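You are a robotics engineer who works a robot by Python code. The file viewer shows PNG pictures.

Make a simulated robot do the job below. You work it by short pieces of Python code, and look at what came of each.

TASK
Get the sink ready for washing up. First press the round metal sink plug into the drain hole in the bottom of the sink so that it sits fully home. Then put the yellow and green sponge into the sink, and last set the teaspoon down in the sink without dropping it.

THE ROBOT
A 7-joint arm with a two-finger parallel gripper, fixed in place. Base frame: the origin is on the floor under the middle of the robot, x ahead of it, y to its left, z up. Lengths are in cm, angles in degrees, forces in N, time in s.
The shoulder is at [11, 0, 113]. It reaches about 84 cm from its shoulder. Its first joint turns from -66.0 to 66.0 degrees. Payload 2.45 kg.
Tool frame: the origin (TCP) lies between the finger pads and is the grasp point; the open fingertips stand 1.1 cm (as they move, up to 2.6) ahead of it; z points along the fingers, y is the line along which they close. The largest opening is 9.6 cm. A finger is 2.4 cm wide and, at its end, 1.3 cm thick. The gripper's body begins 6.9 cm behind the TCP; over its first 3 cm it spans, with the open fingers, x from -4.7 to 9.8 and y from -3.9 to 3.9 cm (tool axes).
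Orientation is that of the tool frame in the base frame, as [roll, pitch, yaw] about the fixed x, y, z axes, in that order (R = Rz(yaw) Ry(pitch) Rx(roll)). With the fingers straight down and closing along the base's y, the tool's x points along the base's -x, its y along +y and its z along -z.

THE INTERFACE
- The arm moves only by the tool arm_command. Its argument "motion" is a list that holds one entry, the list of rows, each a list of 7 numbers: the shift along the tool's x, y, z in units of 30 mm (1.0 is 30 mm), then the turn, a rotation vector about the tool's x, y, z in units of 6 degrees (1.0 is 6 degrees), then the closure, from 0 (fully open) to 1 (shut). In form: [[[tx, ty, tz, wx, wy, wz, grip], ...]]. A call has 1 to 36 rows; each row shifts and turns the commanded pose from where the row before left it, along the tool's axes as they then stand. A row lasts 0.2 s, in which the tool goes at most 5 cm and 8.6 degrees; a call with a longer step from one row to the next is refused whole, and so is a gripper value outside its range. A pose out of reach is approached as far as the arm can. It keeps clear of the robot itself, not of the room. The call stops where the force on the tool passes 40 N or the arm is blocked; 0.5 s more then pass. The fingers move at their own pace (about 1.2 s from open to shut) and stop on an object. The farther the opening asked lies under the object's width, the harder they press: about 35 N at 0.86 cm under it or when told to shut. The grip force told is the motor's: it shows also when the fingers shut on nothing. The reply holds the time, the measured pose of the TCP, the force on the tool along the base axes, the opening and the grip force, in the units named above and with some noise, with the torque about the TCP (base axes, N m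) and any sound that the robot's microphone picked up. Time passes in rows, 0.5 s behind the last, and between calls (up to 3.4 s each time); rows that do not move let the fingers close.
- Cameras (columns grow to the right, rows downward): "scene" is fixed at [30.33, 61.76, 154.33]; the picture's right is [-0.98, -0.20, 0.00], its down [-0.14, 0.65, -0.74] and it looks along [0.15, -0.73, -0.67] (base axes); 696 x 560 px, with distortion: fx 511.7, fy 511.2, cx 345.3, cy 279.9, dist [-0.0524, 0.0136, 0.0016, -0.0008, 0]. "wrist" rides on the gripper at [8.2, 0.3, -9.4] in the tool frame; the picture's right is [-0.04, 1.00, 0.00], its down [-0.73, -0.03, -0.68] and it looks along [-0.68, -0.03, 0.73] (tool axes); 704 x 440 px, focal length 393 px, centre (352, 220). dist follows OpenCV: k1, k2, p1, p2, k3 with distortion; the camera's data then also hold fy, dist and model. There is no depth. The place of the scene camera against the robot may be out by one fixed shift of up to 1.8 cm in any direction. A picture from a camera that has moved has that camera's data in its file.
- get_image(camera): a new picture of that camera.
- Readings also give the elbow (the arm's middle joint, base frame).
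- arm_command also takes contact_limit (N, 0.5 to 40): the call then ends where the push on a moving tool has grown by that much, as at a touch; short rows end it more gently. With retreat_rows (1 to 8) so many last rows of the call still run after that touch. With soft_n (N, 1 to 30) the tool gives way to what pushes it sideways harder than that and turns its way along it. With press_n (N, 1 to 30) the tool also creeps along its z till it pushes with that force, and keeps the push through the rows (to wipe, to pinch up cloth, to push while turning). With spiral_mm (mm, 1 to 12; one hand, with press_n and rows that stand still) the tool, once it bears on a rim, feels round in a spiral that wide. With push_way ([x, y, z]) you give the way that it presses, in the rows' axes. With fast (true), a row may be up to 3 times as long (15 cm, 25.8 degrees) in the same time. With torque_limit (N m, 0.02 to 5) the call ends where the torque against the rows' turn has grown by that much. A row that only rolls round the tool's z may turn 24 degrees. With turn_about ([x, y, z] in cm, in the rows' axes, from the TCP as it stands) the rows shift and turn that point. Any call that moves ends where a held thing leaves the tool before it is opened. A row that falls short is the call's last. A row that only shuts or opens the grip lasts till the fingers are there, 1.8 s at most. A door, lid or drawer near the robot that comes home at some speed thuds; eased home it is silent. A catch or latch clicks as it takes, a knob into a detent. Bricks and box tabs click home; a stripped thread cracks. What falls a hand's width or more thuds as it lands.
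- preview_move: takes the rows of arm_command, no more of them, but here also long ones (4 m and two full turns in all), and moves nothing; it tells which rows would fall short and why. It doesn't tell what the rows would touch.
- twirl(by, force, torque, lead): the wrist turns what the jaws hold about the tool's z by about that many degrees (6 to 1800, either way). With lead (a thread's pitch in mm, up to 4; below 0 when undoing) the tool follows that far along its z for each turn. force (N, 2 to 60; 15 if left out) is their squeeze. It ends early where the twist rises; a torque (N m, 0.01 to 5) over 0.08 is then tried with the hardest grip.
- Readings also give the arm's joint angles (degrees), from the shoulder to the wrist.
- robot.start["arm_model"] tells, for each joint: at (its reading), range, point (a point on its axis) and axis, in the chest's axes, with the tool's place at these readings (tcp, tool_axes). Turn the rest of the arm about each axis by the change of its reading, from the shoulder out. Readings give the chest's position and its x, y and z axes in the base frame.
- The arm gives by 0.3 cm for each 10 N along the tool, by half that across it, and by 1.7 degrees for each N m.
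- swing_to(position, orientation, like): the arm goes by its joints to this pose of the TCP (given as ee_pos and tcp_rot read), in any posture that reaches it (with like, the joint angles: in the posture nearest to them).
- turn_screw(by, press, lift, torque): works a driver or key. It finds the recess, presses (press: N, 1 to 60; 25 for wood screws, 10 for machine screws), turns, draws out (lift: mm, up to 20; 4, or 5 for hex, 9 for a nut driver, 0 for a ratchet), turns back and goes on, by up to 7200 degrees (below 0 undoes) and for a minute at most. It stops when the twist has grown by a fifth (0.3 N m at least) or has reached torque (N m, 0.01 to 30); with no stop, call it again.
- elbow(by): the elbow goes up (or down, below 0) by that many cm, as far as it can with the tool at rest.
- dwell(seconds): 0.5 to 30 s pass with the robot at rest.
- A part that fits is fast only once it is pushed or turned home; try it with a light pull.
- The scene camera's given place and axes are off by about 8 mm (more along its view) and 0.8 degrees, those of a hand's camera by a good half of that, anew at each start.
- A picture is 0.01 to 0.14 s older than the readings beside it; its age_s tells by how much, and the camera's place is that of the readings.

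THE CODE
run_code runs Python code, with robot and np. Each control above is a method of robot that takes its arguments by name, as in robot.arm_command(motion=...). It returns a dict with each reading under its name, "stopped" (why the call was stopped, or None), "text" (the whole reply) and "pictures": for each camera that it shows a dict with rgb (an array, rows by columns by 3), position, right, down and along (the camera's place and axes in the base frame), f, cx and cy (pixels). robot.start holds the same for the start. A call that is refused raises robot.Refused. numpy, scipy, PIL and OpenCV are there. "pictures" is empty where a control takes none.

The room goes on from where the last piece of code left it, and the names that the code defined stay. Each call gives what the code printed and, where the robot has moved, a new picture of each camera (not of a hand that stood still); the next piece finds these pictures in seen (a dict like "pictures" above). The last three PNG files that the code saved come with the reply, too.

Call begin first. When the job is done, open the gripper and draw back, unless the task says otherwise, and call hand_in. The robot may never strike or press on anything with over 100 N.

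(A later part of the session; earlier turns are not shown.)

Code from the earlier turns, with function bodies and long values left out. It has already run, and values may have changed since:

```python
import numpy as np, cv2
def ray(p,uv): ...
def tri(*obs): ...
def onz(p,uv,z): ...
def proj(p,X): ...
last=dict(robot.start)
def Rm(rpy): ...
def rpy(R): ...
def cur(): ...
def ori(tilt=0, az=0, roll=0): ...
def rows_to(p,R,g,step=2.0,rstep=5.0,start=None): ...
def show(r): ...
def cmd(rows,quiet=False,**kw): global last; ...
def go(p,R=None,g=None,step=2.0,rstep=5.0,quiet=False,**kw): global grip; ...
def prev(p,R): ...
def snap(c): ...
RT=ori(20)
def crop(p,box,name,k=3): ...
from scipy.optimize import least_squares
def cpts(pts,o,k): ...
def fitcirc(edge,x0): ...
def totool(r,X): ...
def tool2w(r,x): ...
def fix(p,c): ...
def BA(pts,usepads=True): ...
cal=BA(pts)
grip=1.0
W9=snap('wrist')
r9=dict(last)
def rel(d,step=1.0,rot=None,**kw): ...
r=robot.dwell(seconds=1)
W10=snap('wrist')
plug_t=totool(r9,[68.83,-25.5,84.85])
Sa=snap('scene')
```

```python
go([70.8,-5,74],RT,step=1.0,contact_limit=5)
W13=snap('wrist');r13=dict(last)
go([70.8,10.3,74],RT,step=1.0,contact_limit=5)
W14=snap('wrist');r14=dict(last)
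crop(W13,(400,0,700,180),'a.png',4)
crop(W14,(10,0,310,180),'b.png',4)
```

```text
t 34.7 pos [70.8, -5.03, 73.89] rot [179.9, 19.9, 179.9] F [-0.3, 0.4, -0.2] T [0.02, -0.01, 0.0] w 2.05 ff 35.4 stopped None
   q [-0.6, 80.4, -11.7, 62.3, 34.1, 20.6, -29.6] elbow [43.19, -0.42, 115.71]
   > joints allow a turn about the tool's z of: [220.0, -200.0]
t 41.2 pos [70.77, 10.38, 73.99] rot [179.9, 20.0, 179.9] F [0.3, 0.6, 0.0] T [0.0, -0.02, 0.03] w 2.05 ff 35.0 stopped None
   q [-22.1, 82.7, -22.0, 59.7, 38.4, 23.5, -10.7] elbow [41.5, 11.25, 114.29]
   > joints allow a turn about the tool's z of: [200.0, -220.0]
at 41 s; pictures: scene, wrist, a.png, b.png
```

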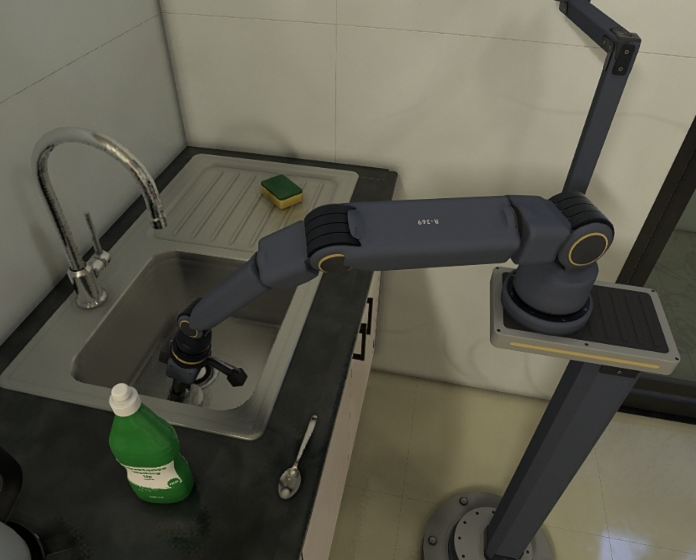

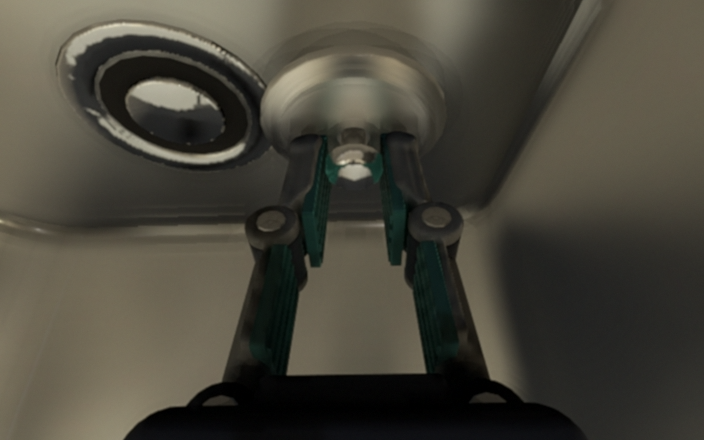

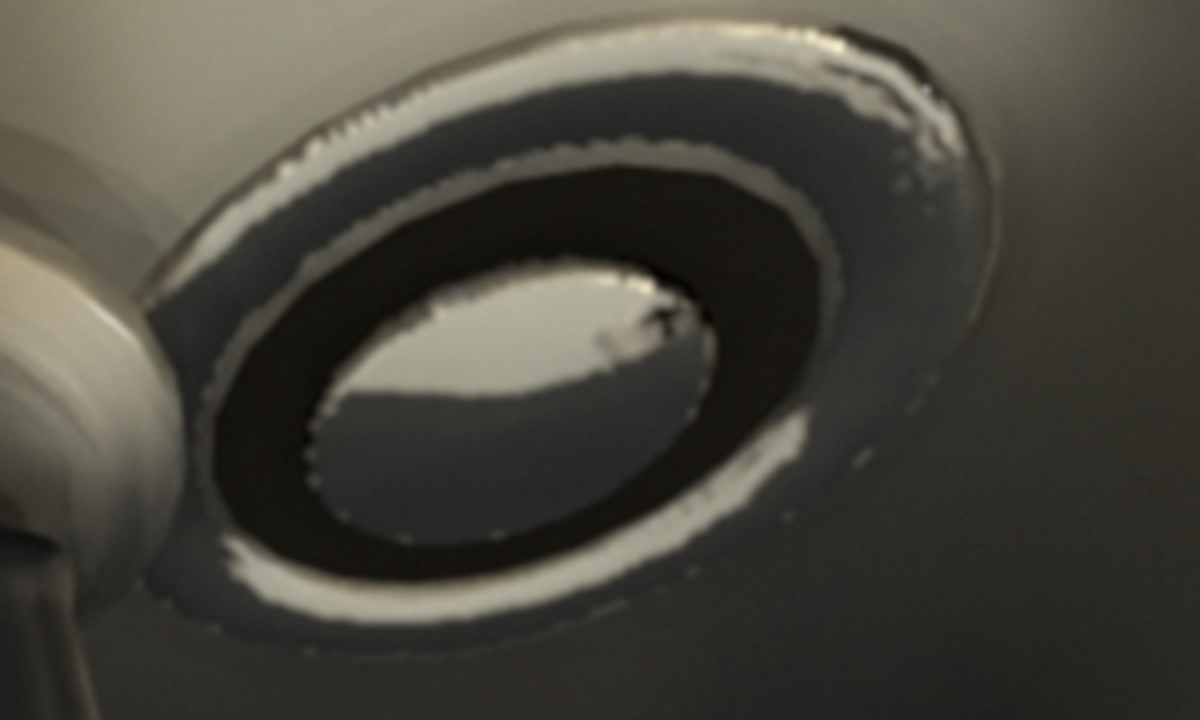

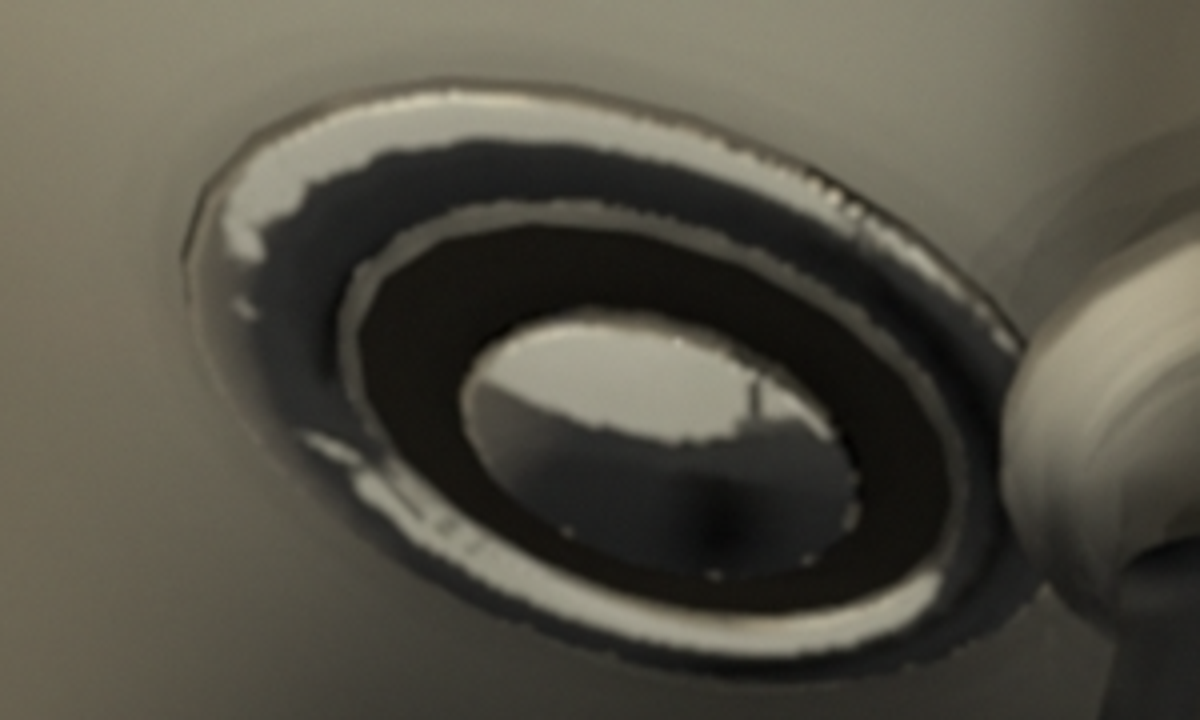

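```python
A=fix(W13,cal);B=fix(W14,cal)
blk=[(A,cpts([(213,455),(245,355),(330,275),(430,215),(530,178),(620,166),(715,178),(785,213),(820,285),(808,365),(735,450),(630,520),(530,563),(420,582),(320,572),(240,530)],(400,0),4)),
     (B,cpts([(357,345),(385,280),(450,240),(545,225),(650,238),(760,280),(860,345),(925,420),(950,495),(932,560),(870,600),(780,614),(670,602),(550,558),(450,495),(385,425)],(10,0),4))]
out=[(A,cpts([(150,295),(300,140),(450,63),(600,22),(720,14),(840,26),(930,75),(998,175),(978,315),(915,410),(795,520),(610,612),(400,660),(215,630)],(400,0),4)),
     (B,cpts([(182,265),(205,185),(260,125),(350,90),(450,76),(600,92),(750,142),(880,215),(1010,325),(1040,595),(920,672),(770,690),(610,660),(450,595),(300,485),(210,365)],(10,0),4))]
inn=[(A,cpts([(307,455),(335,380),(420,300),(500,265),(575,256),(660,272),(715,340),(695,415),(620,490),(500,540),(410,545),(343,520)],(400,0),4)),
     (B,cpts([(460,405),(485,350),(550,315),(620,307),(720,330),(810,390),(860,480),(850,528),(808,563),(715,578),(568,535),(495,475)],(10,0),4))]
for n,e,r in [('black',blk,3),('outer',out,4.4),('inner',inn,2)]:
    print(n,fitcirc(e,[72.6,2.7,67.6,r]))
print(r13['ee_pos'],r14['ee_pos'])
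```

```text
black (array([72.9 ,  2.59, 67.68,  3.04]), np.float64(0.1533830467297146))
outer (array([72.88,  2.61, 67.76,  4.58]), np.float64(0.17239237992511214))
inner (array([72.86,  2.59, 67.84,  2.13]), np.float64(0.15066243223236953))
[70.8, -5.03, 73.89] [70.77, 10.38, 73.99]
at 41 s; pictures: none, as the robot has not moved
```

```python
drain=np.array([72.88,2.6,67.7])
tgt=drain-RT@plug_t;print(tgt)
go([tgt[0],tgt[1],73.5],RT,step=1.0,contact_limit=5)
go([tgt[0],tgt[1],72.8],RT,step=0.5,contact_limit=5)
W15=snap('wrist');r15=dict(last)
print('plug at',tool2w(last,plug_t))
crop(W15,(220,0,490,200),'a.png',4)
crop(snap('scene'),(150,320,260,410),'b.png',10)
```

```text
[72.43  2.58 71.14]
t 44.9 pos [72.43, 2.52, 73.67] rot [-179.6, 20.0, -179.7] F [-0.1, -0.5, -1.1] T [-0.01, 0.02, 0.02] w 2.05 ff 34.9 stopped None
   q [-11.8, 84.1, -19.1, 56.0, 36.4, 24.3, -18.4] elbow [42.62, 5.7, 113.49]
   > joints allow a turn about the tool's z of: [200.0, -210.0]
t 45.7 pos [72.52, 2.62, 72.7] rot [179.8, 20.0, 180.0] F [-0.2, -0.3, -0.3] T [0.01, 0.01, 0.01] w 2.05 ff 34.4 stopped None
   q [-11.4, 85.6, -18.8, 54.1, 36.5, 24.7, -18.1] elbow [42.85, 5.56, 112.82]
   > joints allow a turn about the tool's z of: [200.0, -200.0]
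plug at [72.97  2.65 69.26]
at 46 s; pictures: scene, wrist, a.png, b.png
```

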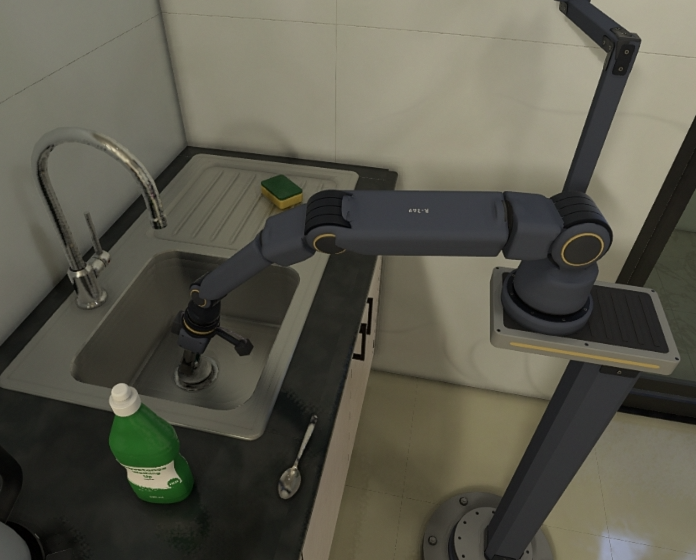

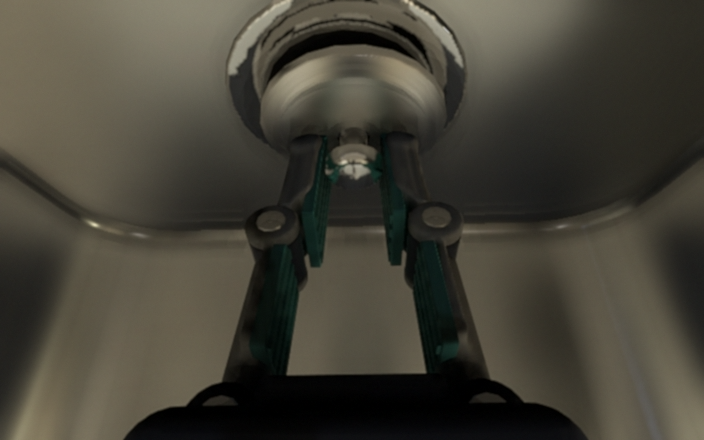

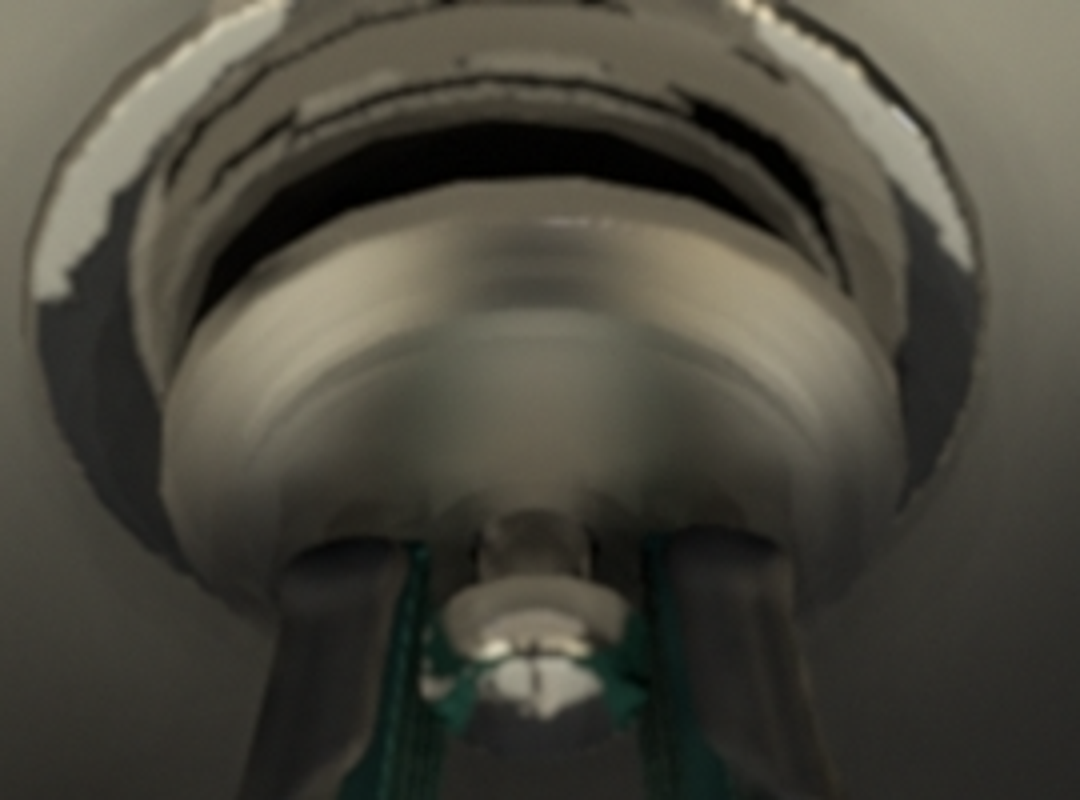

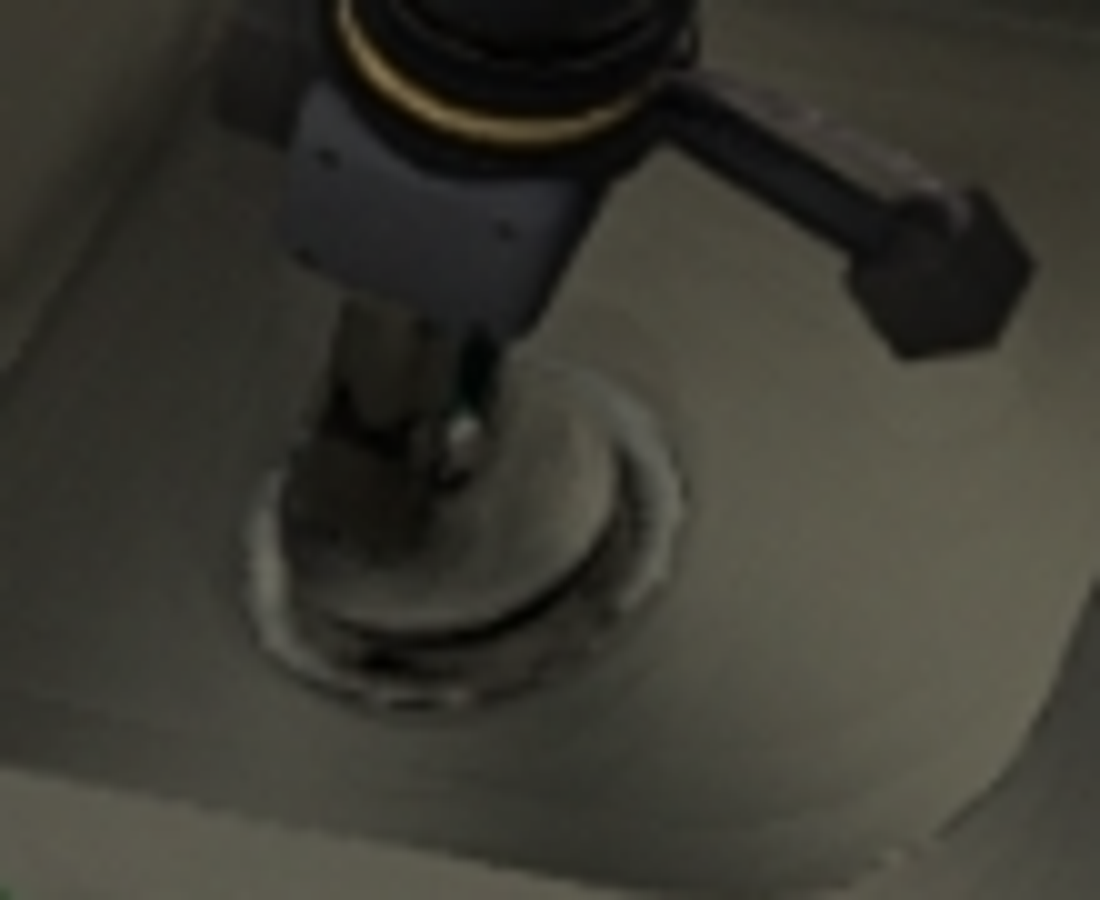

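```python
C=fix(W15,cal)
do=cpts([(24,270),(55,155),(130,62),(190,15),(985,260),(935,125),(860,50),(790,5),(45,420),(110,525),(965,420),(915,500)],(220,0),4)
db=cpts([(205,285),(280,195),(390,140),(505,120),(620,128),(730,175),(800,240)],(220,0),4)
pe=cpts([(162,480),(185,570),(905,450),(897,520),(200,345),(860,330),(540,222),(330,265),(740,255)],(220,0),4)
def fitfix(p,L,z,r=None):
    f=lambda x:[np.linalg.norm(onz(p,uv,x[2] if r else z)[:2]-x[:2])-(r if r else x[2]) for uv in L]
    s=least_squares(f,[72.9,2.6,z if r else 3]);return s.x,np.abs(s.fun).max()
print('outer z fixed',fitfix(C,do,67.76),' r fixed',fitfix(C,do,67.76,4.58))
print('black',fitfix(C,db,67.68),fitfix(C,db,67.68,3.04))
print('plug',fitfix(C,pe,69.26),fitfix(C,pe,69.26,3.44))
print('plug at pick',fitfix(fix(W9,cal),pe,84.85),fitfix(fix(W9,cal),pe,84.85,3.44))
```

```text
outer z fixed (array([72.84,  2.48,  4.55]), np.float64(0.05159319911184923))  r fixed (array([72.92,  2.48, 67.68]), np.float64(0.0521061595792478))
black (array([73.  ,  2.58,  3.16]), np.float64(0.022817047190991424)) (array([72.57,  2.59, 68.1 ]), np.float64(0.022087935616432297))
plug (array([72.86,  2.72,  3.39]), np.float64(0.06682857816170795)) (array([73.02,  2.72, 69.12]), np.float64(0.0675748612136684))
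plug at pick (array([ 68.95, -25.55,   3.45]), np.float64(0.0643970459867762)) (array([ 57.94, -22.02,  94.5 ]), np.float64(9.992007221626409e-14))
at 46 s; pictures: none, as the robot has not moved
```

```python
rel([-0.05,-0.2,0],quiet=True)
rel([0,0,-2.2],step=0.1,contact_limit=4)
r=robot.dwell(seconds=0.7);show(r);last=r
W16=snap('wrist');r16=dict(last)
print('plug at',tool2w(last,plug_t))
crop(W16,(220,0,490,200),'a.png',4)
crop(snap('scene'),(150,320,260,410),'b.png',10)
```

```text
t 49.5 pos [72.47, 2.4, 71.63] rot [179.8, 20.0, 180.0] F [0.4, 0.5, 0.1] T [-0.03, 0.01, 0.03] w 2.05 ff 35.3 stopped stopped in row 15: the force on the tool changed by as much as was asked; the commanded pose now lies on the row's line, as far along as the tool got
   q [-10.9, 87.5, -18.6, 52.3, 36.3, 24.5, -17.9] elbow [42.9, 5.31, 111.93]
   > joints allow a turn about the tool's z of: [200.0, -200.0]
   > stopped in row 15: the force on the tool changed by as much as was asked; the commanded pose now lies on the row's line, as far along as the tool got
t 50.2 pos [72.47, 2.4, 71.63] rot [179.8, 20.0, 180.0] F [0.2, -0.9, 0.0] T [0.0, -0.03, -0.04] w 2.05 ff 34.5 stopped None
   q [-10.9, 87.5, -18.7, 52.3, 36.3, 24.5, -17.9] elbow [42.9, 5.31, 111.93]
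   > mean force: [-0.12, -0.04, 0.17]
plug at [72.92  2.43 68.19]
at 50 s; pictures: scene, wrist, a.png, b.png
```

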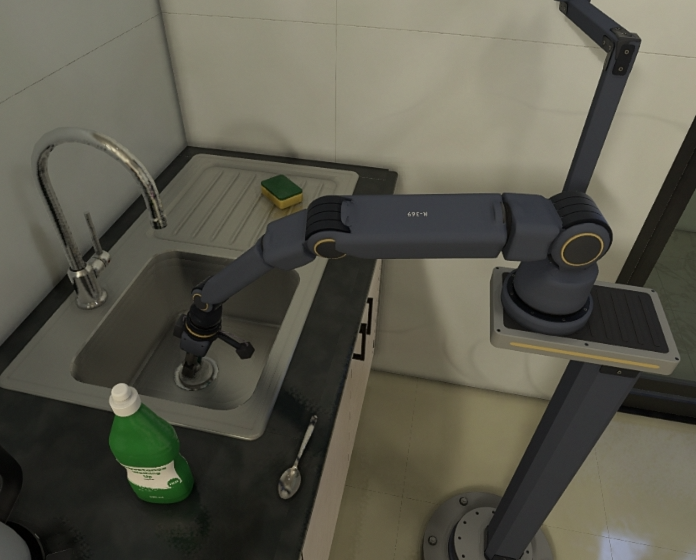

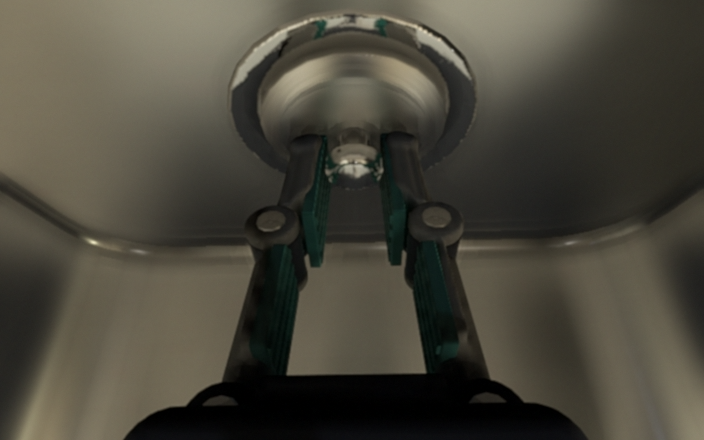

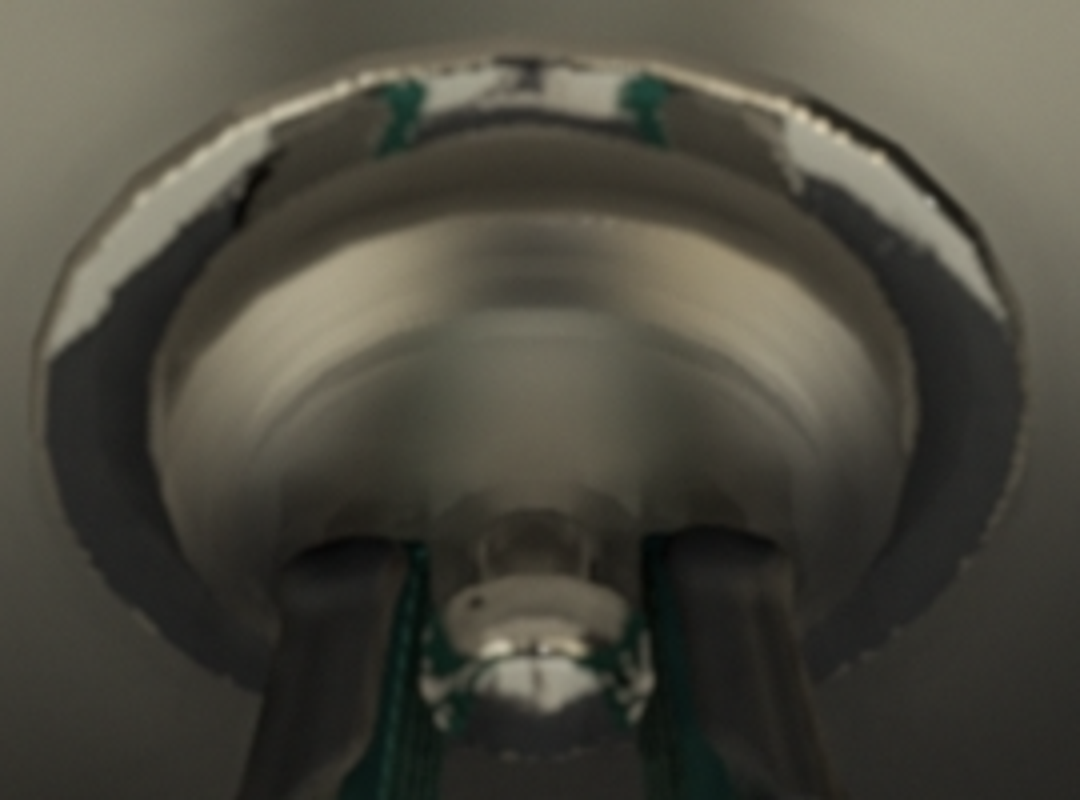

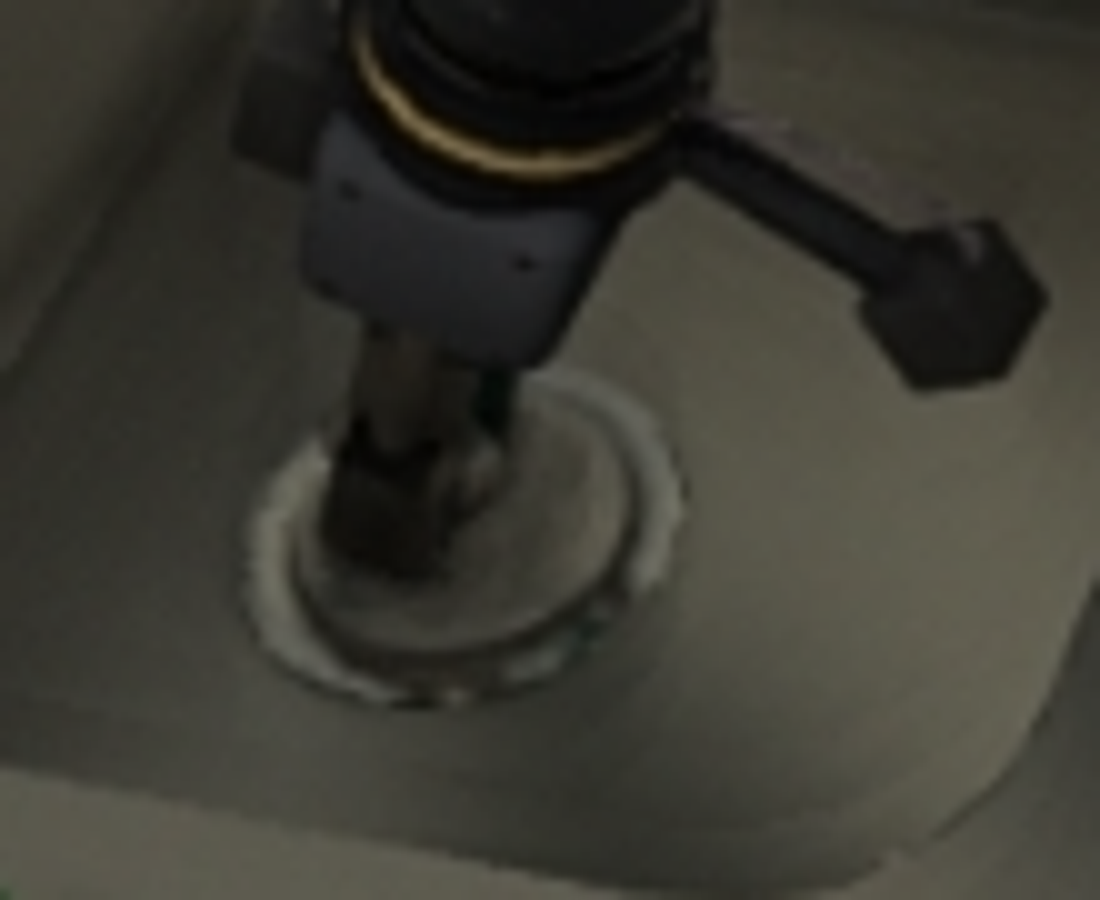

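```python
def meanF(r):
    import re
    m=re.search(r'mean force: \[(.*?)\]',r['text'])
    return np.array([float(x) for x in m.group(1).split(',')]) if m else np.array(r['contact_force'])
def nudge(d,hold=3,**kw):
    _,R=cur();v=R.T@np.array(d,float)/3
    return cmd([[*map(float,v),0,0,0,grip]]+[[0,0,0,0,0,0,grip]]*hold,quiet=True,**kw)
for i in range(9):
    r=nudge([0,0,-0.1]);F=meanF(r)
    print(i,r['ee_pos'],r['tcp_rot'],F,r['wrist_torque'],r['grip_width'],r['stopped'],[l for l in r['text'].split('\n') if 'sound' in l or 'click' in l or 'hear' in l])
    if F[2]>20 or r['stopped']: break
W17=snap('wrist');r17=dict(last)
crop(W17,(220,0,490,200),'a.png',4)
```

```text
0 [72.47, 2.4, 71.63] [179.8, 20.0, 180.0] [-0.08  0.08  0.24] [-0.02, 0.0, -0.01] 2.05 None []
1 [72.47, 2.4, 71.62] [179.8, 20.1, 180.0] [-0.72  0.05  2.45] [-0.03, -0.05, 0.05] 2.05 None []
2 [72.48, 2.4, 71.62] [179.8, 20.1, 180.0] [-1.46 -0.39  4.72] [0.0, 0.01, 0.01] 2.05 None []
3 [72.48, 2.4, 71.61] [179.9, 20.0, 179.9] [-0.17  0.15  6.44] [0.02, 0.03, 0.01] 2.05 None []
4 [72.5, 2.4, 71.61] [179.8, 19.9, 179.8] [-3.06 -0.48  8.82] [0.0, 0.03, 0.01] 2.05 None []
5 [72.51, 2.4, 71.61] [179.8, 19.9, 179.8] [-1.78  0.18 10.7 ] [-0.05, 0.11, 0.01] 2.05 None []
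6 [72.5, 2.38, 71.69] [180.0, 20.0, 179.9] [-2.7   0.14 12.86] [0.01, 0.11, -0.02] 2.05 None []
7 [72.51, 2.39, 71.69] [-179.9, 20.0, 179.9] [-2.92 -1.82 14.64] [-0.03, 0.12, 0.01] 2.05 None []
8 [72.54, 2.39, 71.68] [180.0, 20.0, 179.9] [-4.36 -0.08 17.12] [0.01, 0.08, 0.0] 2.05 None []
at 58 s; pictures: scene, wrist, a.png
```

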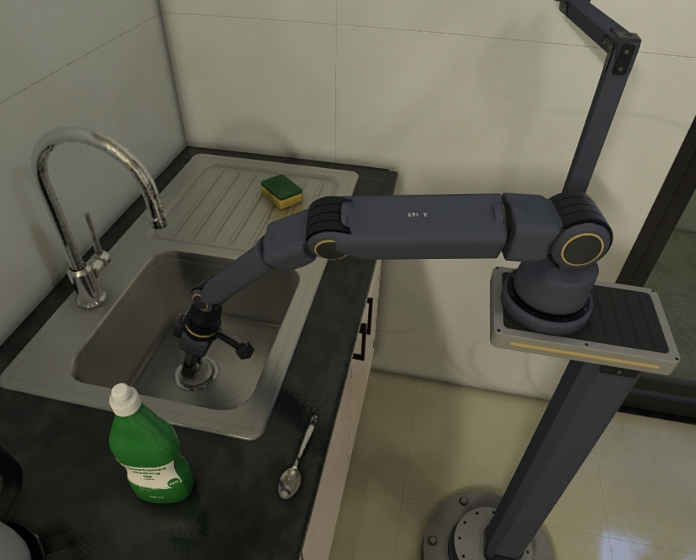

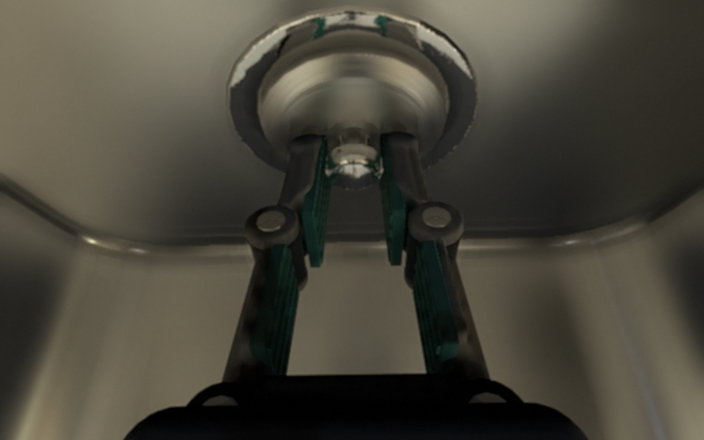

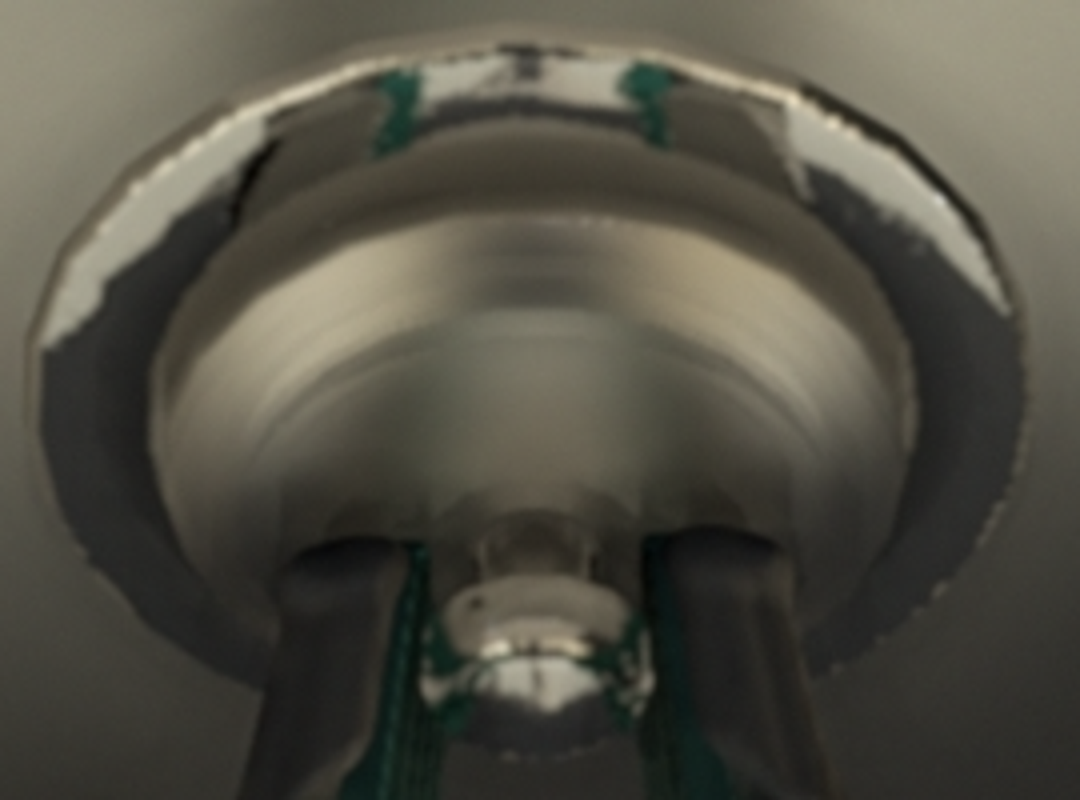

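```python
def log(tag,r):
    print(tag,r['ee_pos'],r['tcp_rot'],meanF(r),r['wrist_torque'],r['grip_width'],r['stopped'],[l for l in r['text'].split('\n') if l.split(':')[0] not in ('t','ee_pos','tcp_rot','contact_force','wrist_torque','grip_width','finger_force','joint angles','elbow','chest position','chest axes','mean force') and not l.startswith('joints allow')])
log('up',nudge([0,0,0.6],hold=4))
for i in range(4):
    r=nudge([0,0.1,0],hold=4);log('y+',r)
    if abs(meanF(r)[1])>7: break
n=i+1
log('back',nudge([0,-0.1*n,0],hold=4))
for i in range(4):
    r=nudge([0,-0.1,0],hold=4);log('y-',r)
    if abs(meanF(r)[1])>7: break
n=i+1
log('back',nudge([0,0.1*n,0],hold=4))
```

```text
up [72.54, 2.39, 71.69] [180.0, 20.0, 179.9] [ 0.55 -0.02  4.17] [0.0, -0.03, -0.01] 2.05 None []
y+ [72.53, 2.4, 71.69] [-179.9, 20.0, 179.9] [ 1.01 -1.19  3.96] [-0.02, -0.05, 0.02] 2.05 None []
y+ [72.54, 2.56, 71.63] [-179.9, 20.0, 179.9] [ 1.16 -2.13  3.97] [-0.01, -0.04, 0.01] 2.05 None []
y+ [72.4, 2.61, 71.58] [-179.9, 20.0, 179.9] [ 1.17 -2.27  3.57] [0.02, 0.02, 0.01] 2.05 None []
y+ [72.41, 2.64, 71.58] [-179.9, 20.0, 179.9] [-0.88 -3.05  4.6 ] [0.0, -0.02, -0.02] 2.05 None []
back [72.4, 2.6, 71.59] [179.9, 20.0, -180.0] [-0.1   2.64  4.38] [-0.03, 0.06, 0.05] 2.05 None []
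y- [72.4, 2.56, 71.59] [179.9, 20.0, -180.0] [-0.3   3.12  4.32] [-0.02, 0.01, 0.01] 2.05 None []
y- [72.48, 2.56, 71.56] [179.9, 20.0, -180.0] [-0.36  3.23  3.93] [-0.03, 0.04, -0.01] 2.05 None []
y- [72.46, 2.31, 71.56] [179.9, 20.0, -180.0] [0.17 1.83 4.37] [-0.03, -0.01, -0.04] 2.05 None []
y- [72.52, 2.37, 71.63] [179.9, 20.0, -180.0] [0.04 3.18 4.21] [-0.01, -0.02, -0.02] 2.05 None []
back [72.52, 2.41, 71.62] [-179.9, 20.0, -180.0] [-0.5  -2.92  4.38] [-0.02, 0.02, 0.02] 2.05 None []
at 70 s; pictures: scene, wrist
```

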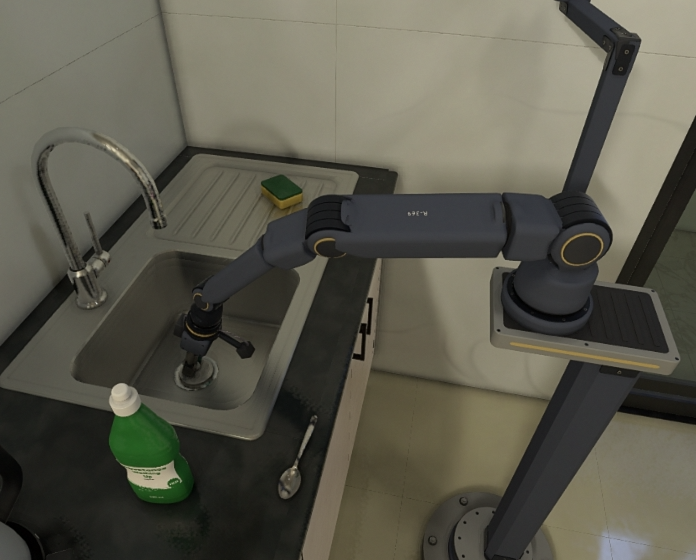

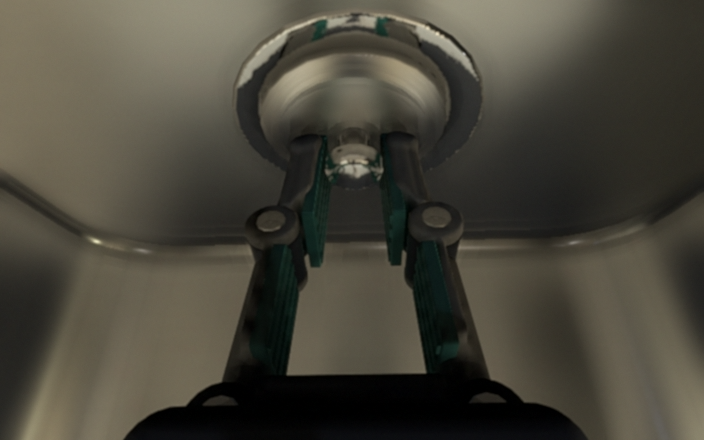

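```python
log('ease',nudge([0,0,0.05],hold=4))
def probe(d,nmax=5,lim=6):
    d=np.array(d,float);u=d/np.linalg.norm(d)
    for i in range(nmax):
        r=nudge(d,hold=4);log(str(d),r)
        if abs(meanF(r)@u)>lim or r['stopped']: break
    W=snap('wrist')
    log('back',nudge(-d*(i+1),hold=4))
    return W
Wx1=probe([0.15,0,0])
Wx2=probe([-0.15,0,0])
crop(Wx1,(220,0,490,200),'a.png',3)
crop(Wx2,(220,0,490,200),'b.png',3)
```

```text
ease [72.45, 2.4, 71.59] [-179.9, 20.0, -180.0] [-0.71 -2.58  4.54] [-0.02, 0.02, -0.01] 2.05 None []
[0.15 0.   0.  ] [72.6, 2.28, 71.54] [-179.9, 20.0, 179.9] [-2.02 -2.81  5.44] [-0.01, 0.04, 0.0] 2.05 None []
[0.15 0.   0.  ] [72.66, 2.39, 71.52] [180.0, 19.9, -180.0] [-2.91 -1.25  6.08] [-0.01, 0.06, -0.04] 2.05 None []
[0.15 0.   0.  ] [72.76, 2.36, 71.51] [179.9, 19.9, -180.0] [-2.45  0.05  5.94] [-0.01, 0.01, -0.03] 2.05 None []
[0.15 0.   0.  ] [72.92, 2.37, 71.7] [179.9, 19.8, -180.0] [-2.74 -0.51  6.11] [-0.01, 0.06, -0.02] 2.05 None []
[0.15 0.   0.  ] [73.14, 2.41, 71.47] [179.9, 19.8, 179.9] [-3.29 -0.32  5.14] [-0.04, 0.08, -0.01] 2.05 None []
back [72.51, 2.39, 71.59] [179.8, 20.0, 179.9] [ 1.84 -0.23  2.48] [-0.05, -0.04, 0.03] 2.05 None []
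[-0.15  0.    0.  ] [72.31, 2.4, 71.63] [179.9, 20.2, -179.9] [ 2.26 -0.58  4.29] [0.0, 0.0, 0.04] 2.05 None []
[-0.15  0.    0.  ] [72.22, 2.4, 71.71] [179.9, 20.3, -179.9] [2.68 1.05 3.94] [-0.02, -0.01, 0.01] 2.05 None []
[-0.15  0.    0.  ] [72.08, 2.39, 71.65] [179.9, 20.3, -179.9] [ 2.67 -0.56  4.65] [0.0, -0.07, -0.02] 2.05 None []
[-0.15  0.    0.  ] [71.99, 2.26, 71.54] [179.9, 20.3, -179.9] [2.71 0.38 4.9 ] [0.0, -0.07, -0.01] 2.05 None []
[-0.15  0.    0.  ] [71.78, 2.5, 71.61] [179.9, 20.3, -179.9] [ 2.8  -0.75  4.34] [0.01, -0.03, -0.01] 2.05 None []
back [72.29, 2.32, 71.62] [179.9, 19.8, 179.9] [-2.22  0.    4.33] [-0.03, 0.07, -0.01] 2.05 None []
at 85 s; pictures: scene, wrist, a.png, b.png
```

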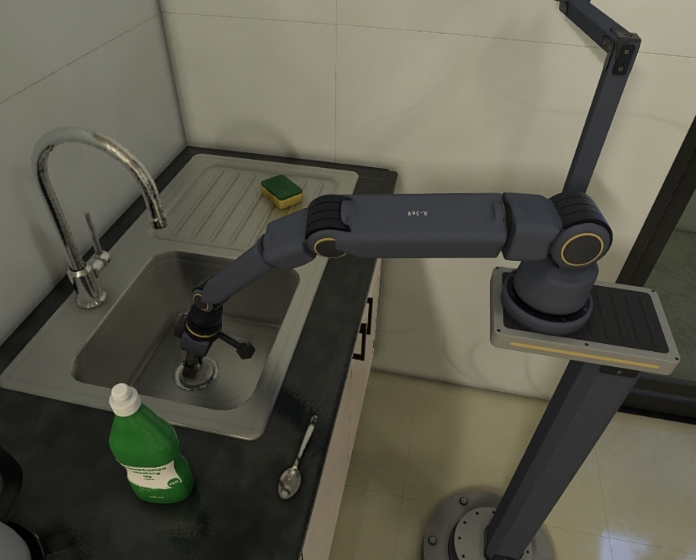

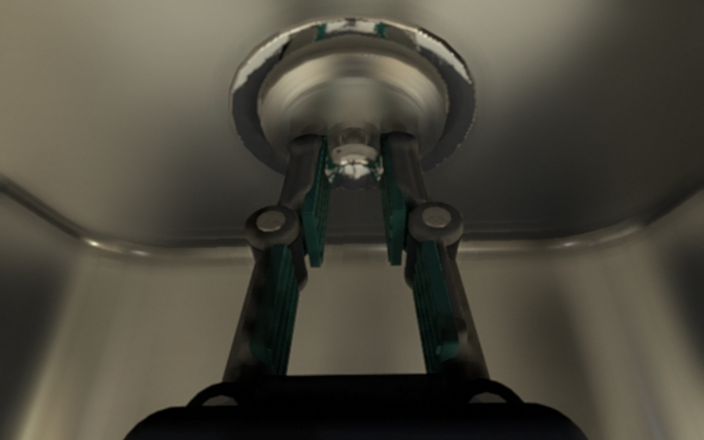

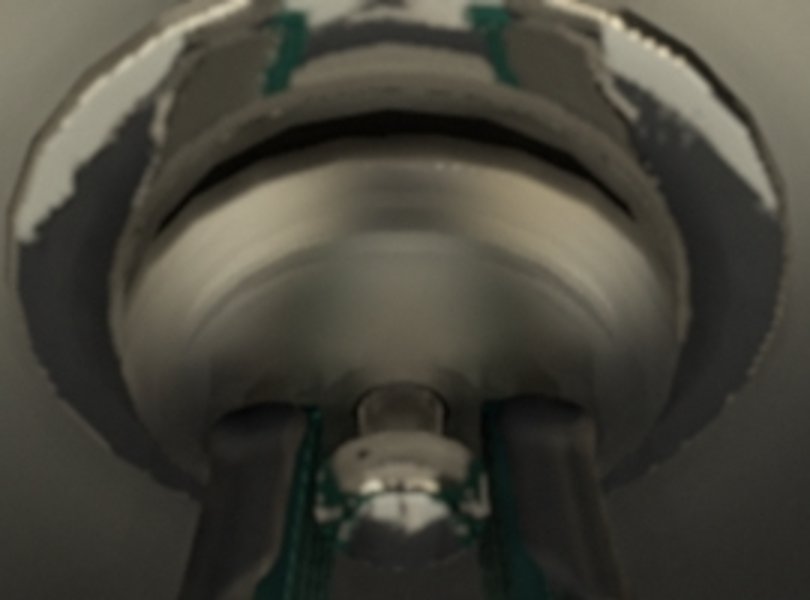

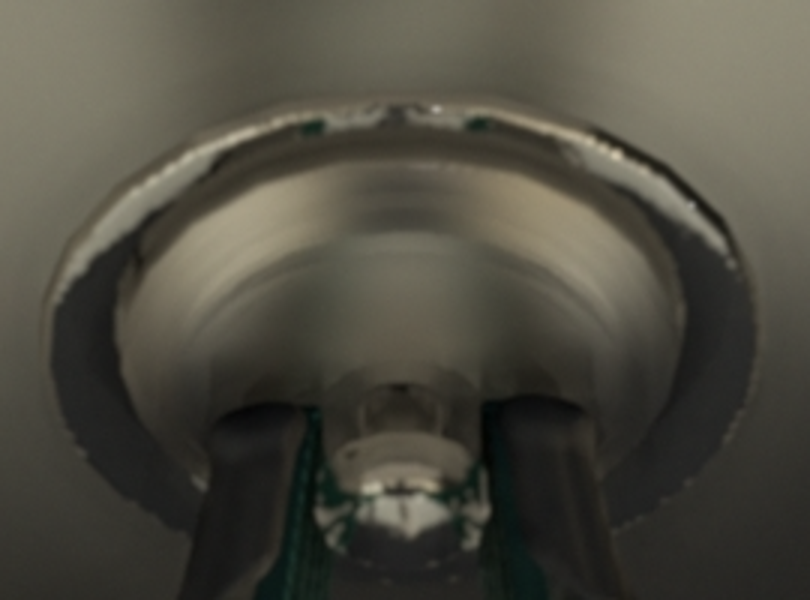

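```python
log('lift',nudge([0,0,0.5],hold=3))
W18=snap('wrist');r18=dict(last)
crop(W18,(220,0,490,200),'a.png',4)
print(tool2w(last,plug_t))
```

```text
lift [72.43, 2.41, 71.84] [179.8, 19.9, 179.9] [ 0.29 -0.03 -0.23] [0.0, -0.02, -0.03] 2.05 None []
[72.87  2.44 68.4 ]
at 86 s; pictures: scene, wrist, a.png
```

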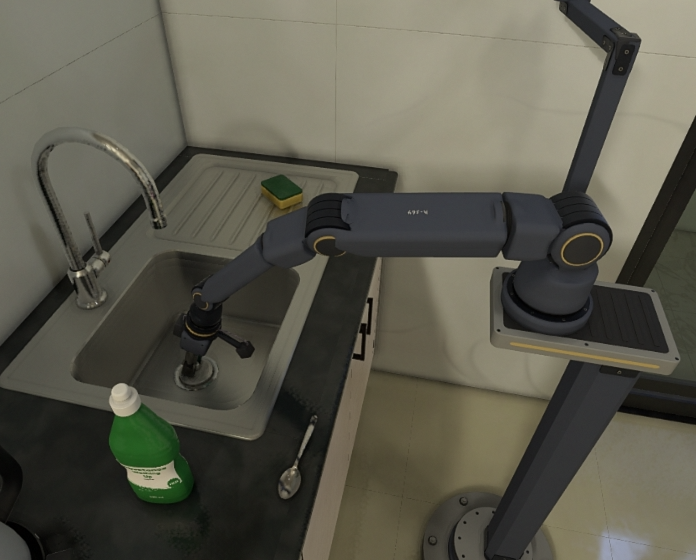

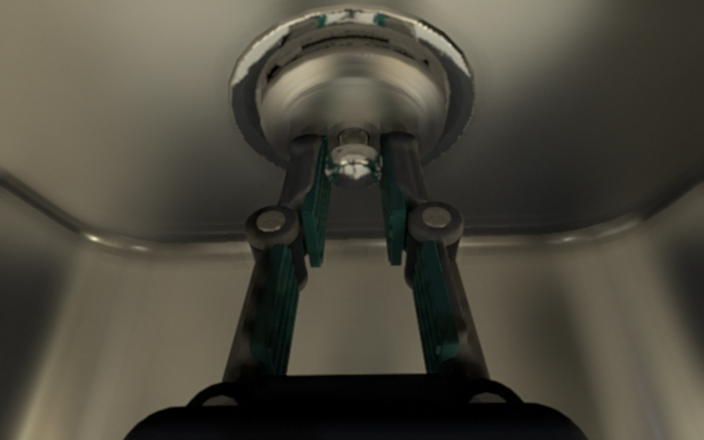

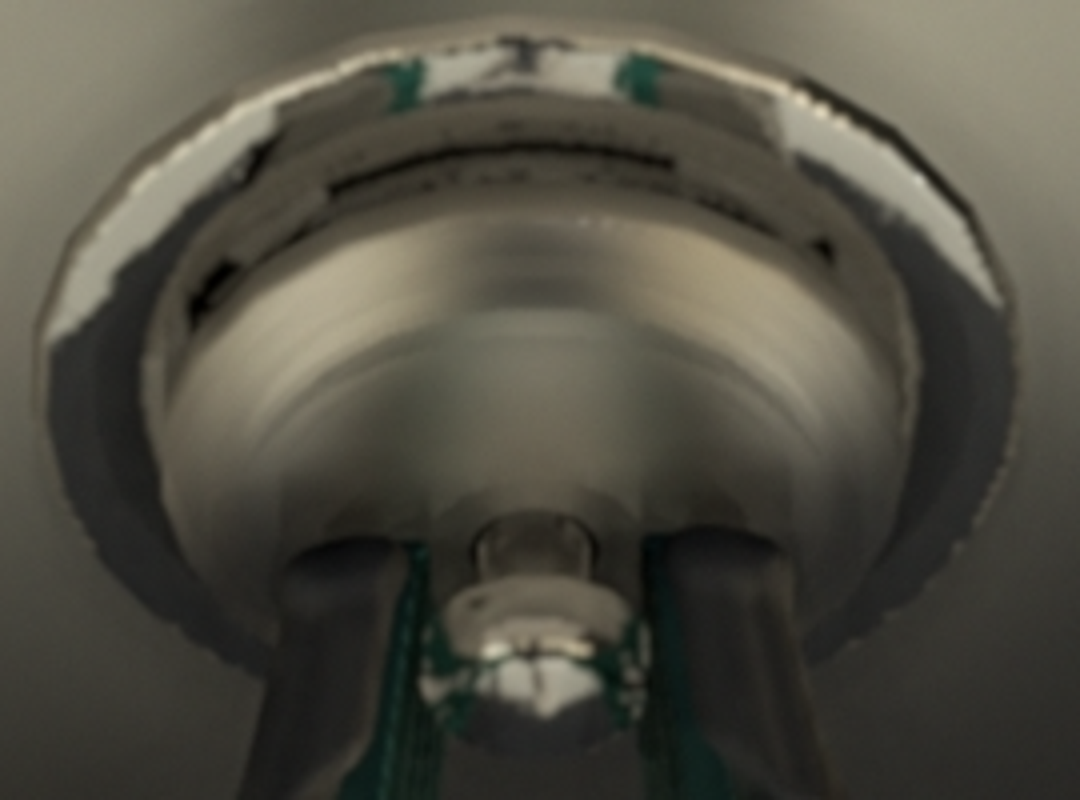

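```python
way=[float(x) for x in cur()[1].T@np.array([0,0,-1.0])]
r=cmd([[0,0,0,0,0,0,grip]]*10,press_n=28,spiral_mm=5,push_way=way)
W19=snap('wrist');r19=dict(last)
crop(W19,(220,0,490,200),'a.png',4)
```

```text
t 102.6 pos [72.38, 3.1, 71.45] rot [179.9, 19.9, 179.9] F [-6.2, 1.5, 7.5] T [-0.04, 0.03, -0.01] w 2.05 ff 34.7 stopped None
   q [-11.2, 87.5, -17.9, 52.2, 34.3, 24.1, -16.0] elbow [43.1, 5.39, 111.52]
   > mean force: [-0.21, -0.35, 7.53]
   > joints allow a turn about the tool's z of: [200.0, -200.0]
   > the tool went since the first touch: [-0.03, 0.55, -0.02]
at 103 s; pictures: scene, wrist, a.png
```

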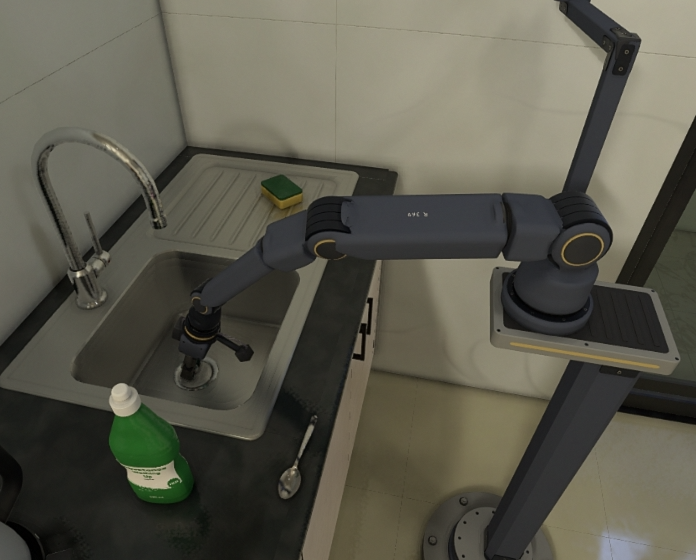

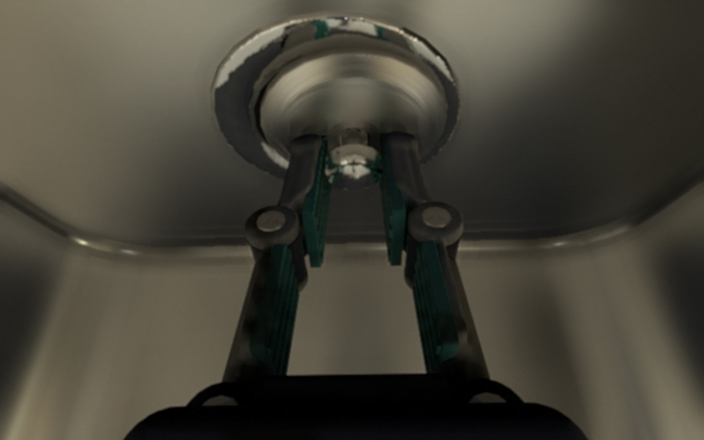

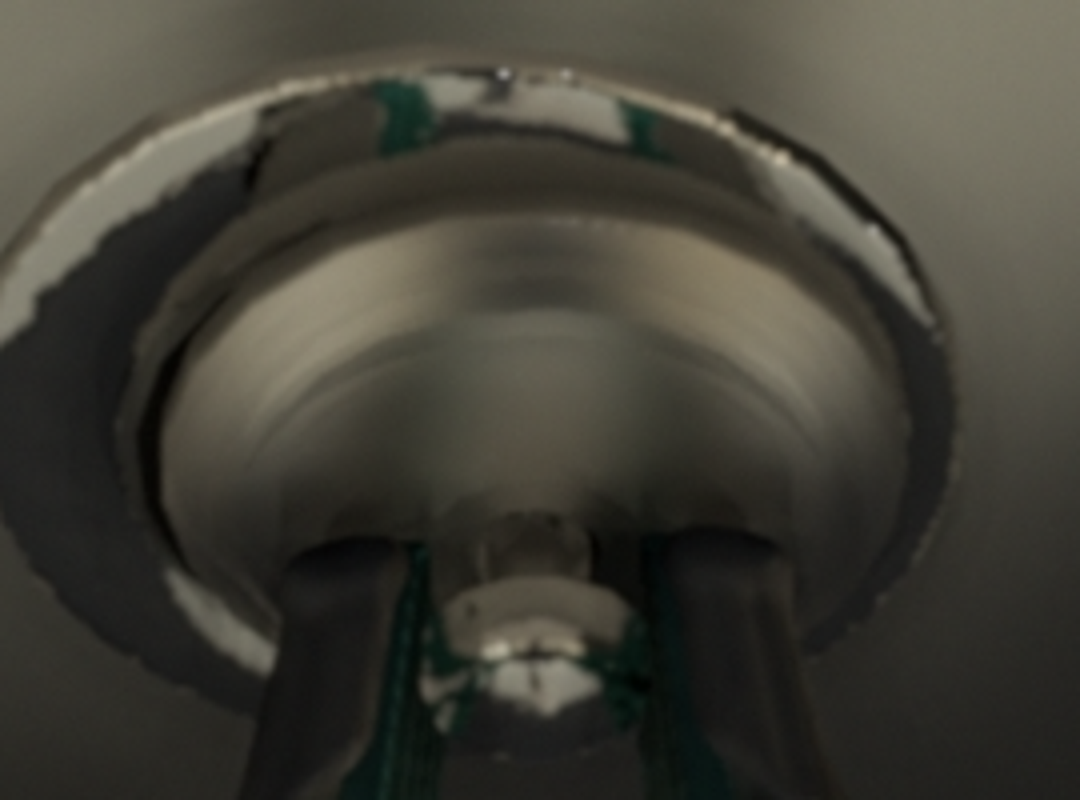

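```python
log('lift',nudge([0,0,1.2],hold=2))
def touch(x,y,ztop=72.6,zmin=70.4,lim=3):
    go([x,y,ztop],RT,step=1.0,quiet=True,contact_limit=6)
    r=go([x,y,zmin],RT,step=0.12,quiet=True,contact_limit=lim)
    s=r['stopped']
    r=nudge([0,0,-0.2],hold=4);log('touch %.1f %.1f %s'%(x,y,bool(s)),r)
    W=snap('wrist')
    go(cur()[0]+[0,0,1.2],RT,step=1.0,quiet=True)
    return W
Wt1=touch(72.45,3.9)
Wt2=touch(72.45,5.4)
Wt3=touch(72.45,11)
crop(Wt1,(170,0,490,200),'a.png',3)
crop(Wt2,(170,0,490,200),'b.png',3)
crop(Wt3,(170,0,490,200),'c.png',3)
```

```text
lift [72.42, 2.87, 72.39] [179.8, 19.9, -180.0] [ 0.18  0.43 -0.62] [-0.01, 0.02, 0.0] 2.05 None []
touch 72.5 3.9 True [72.49, 3.95, 71.57] [-179.9, 19.9, -179.9] [-1.34 -0.68  3.96] [0.09, 0.13, 0.02] 2.05 None []
touch 72.5 5.4 True [72.48, 5.48, 71.57] [180.0, 19.9, -179.9] [-2.62 -0.67  4.47] [0.06, 0.06, 0.05] 2.05 None []
touch 72.5 11.0 True [72.54, 10.99, 71.51] [179.9, 20.0, -180.0] [0.61 0.58 3.02] [-0.03, 0.06, 0.02] 2.05 None []
at 121 s; pictures: scene, wrist, a.png, b.png, c.png
```

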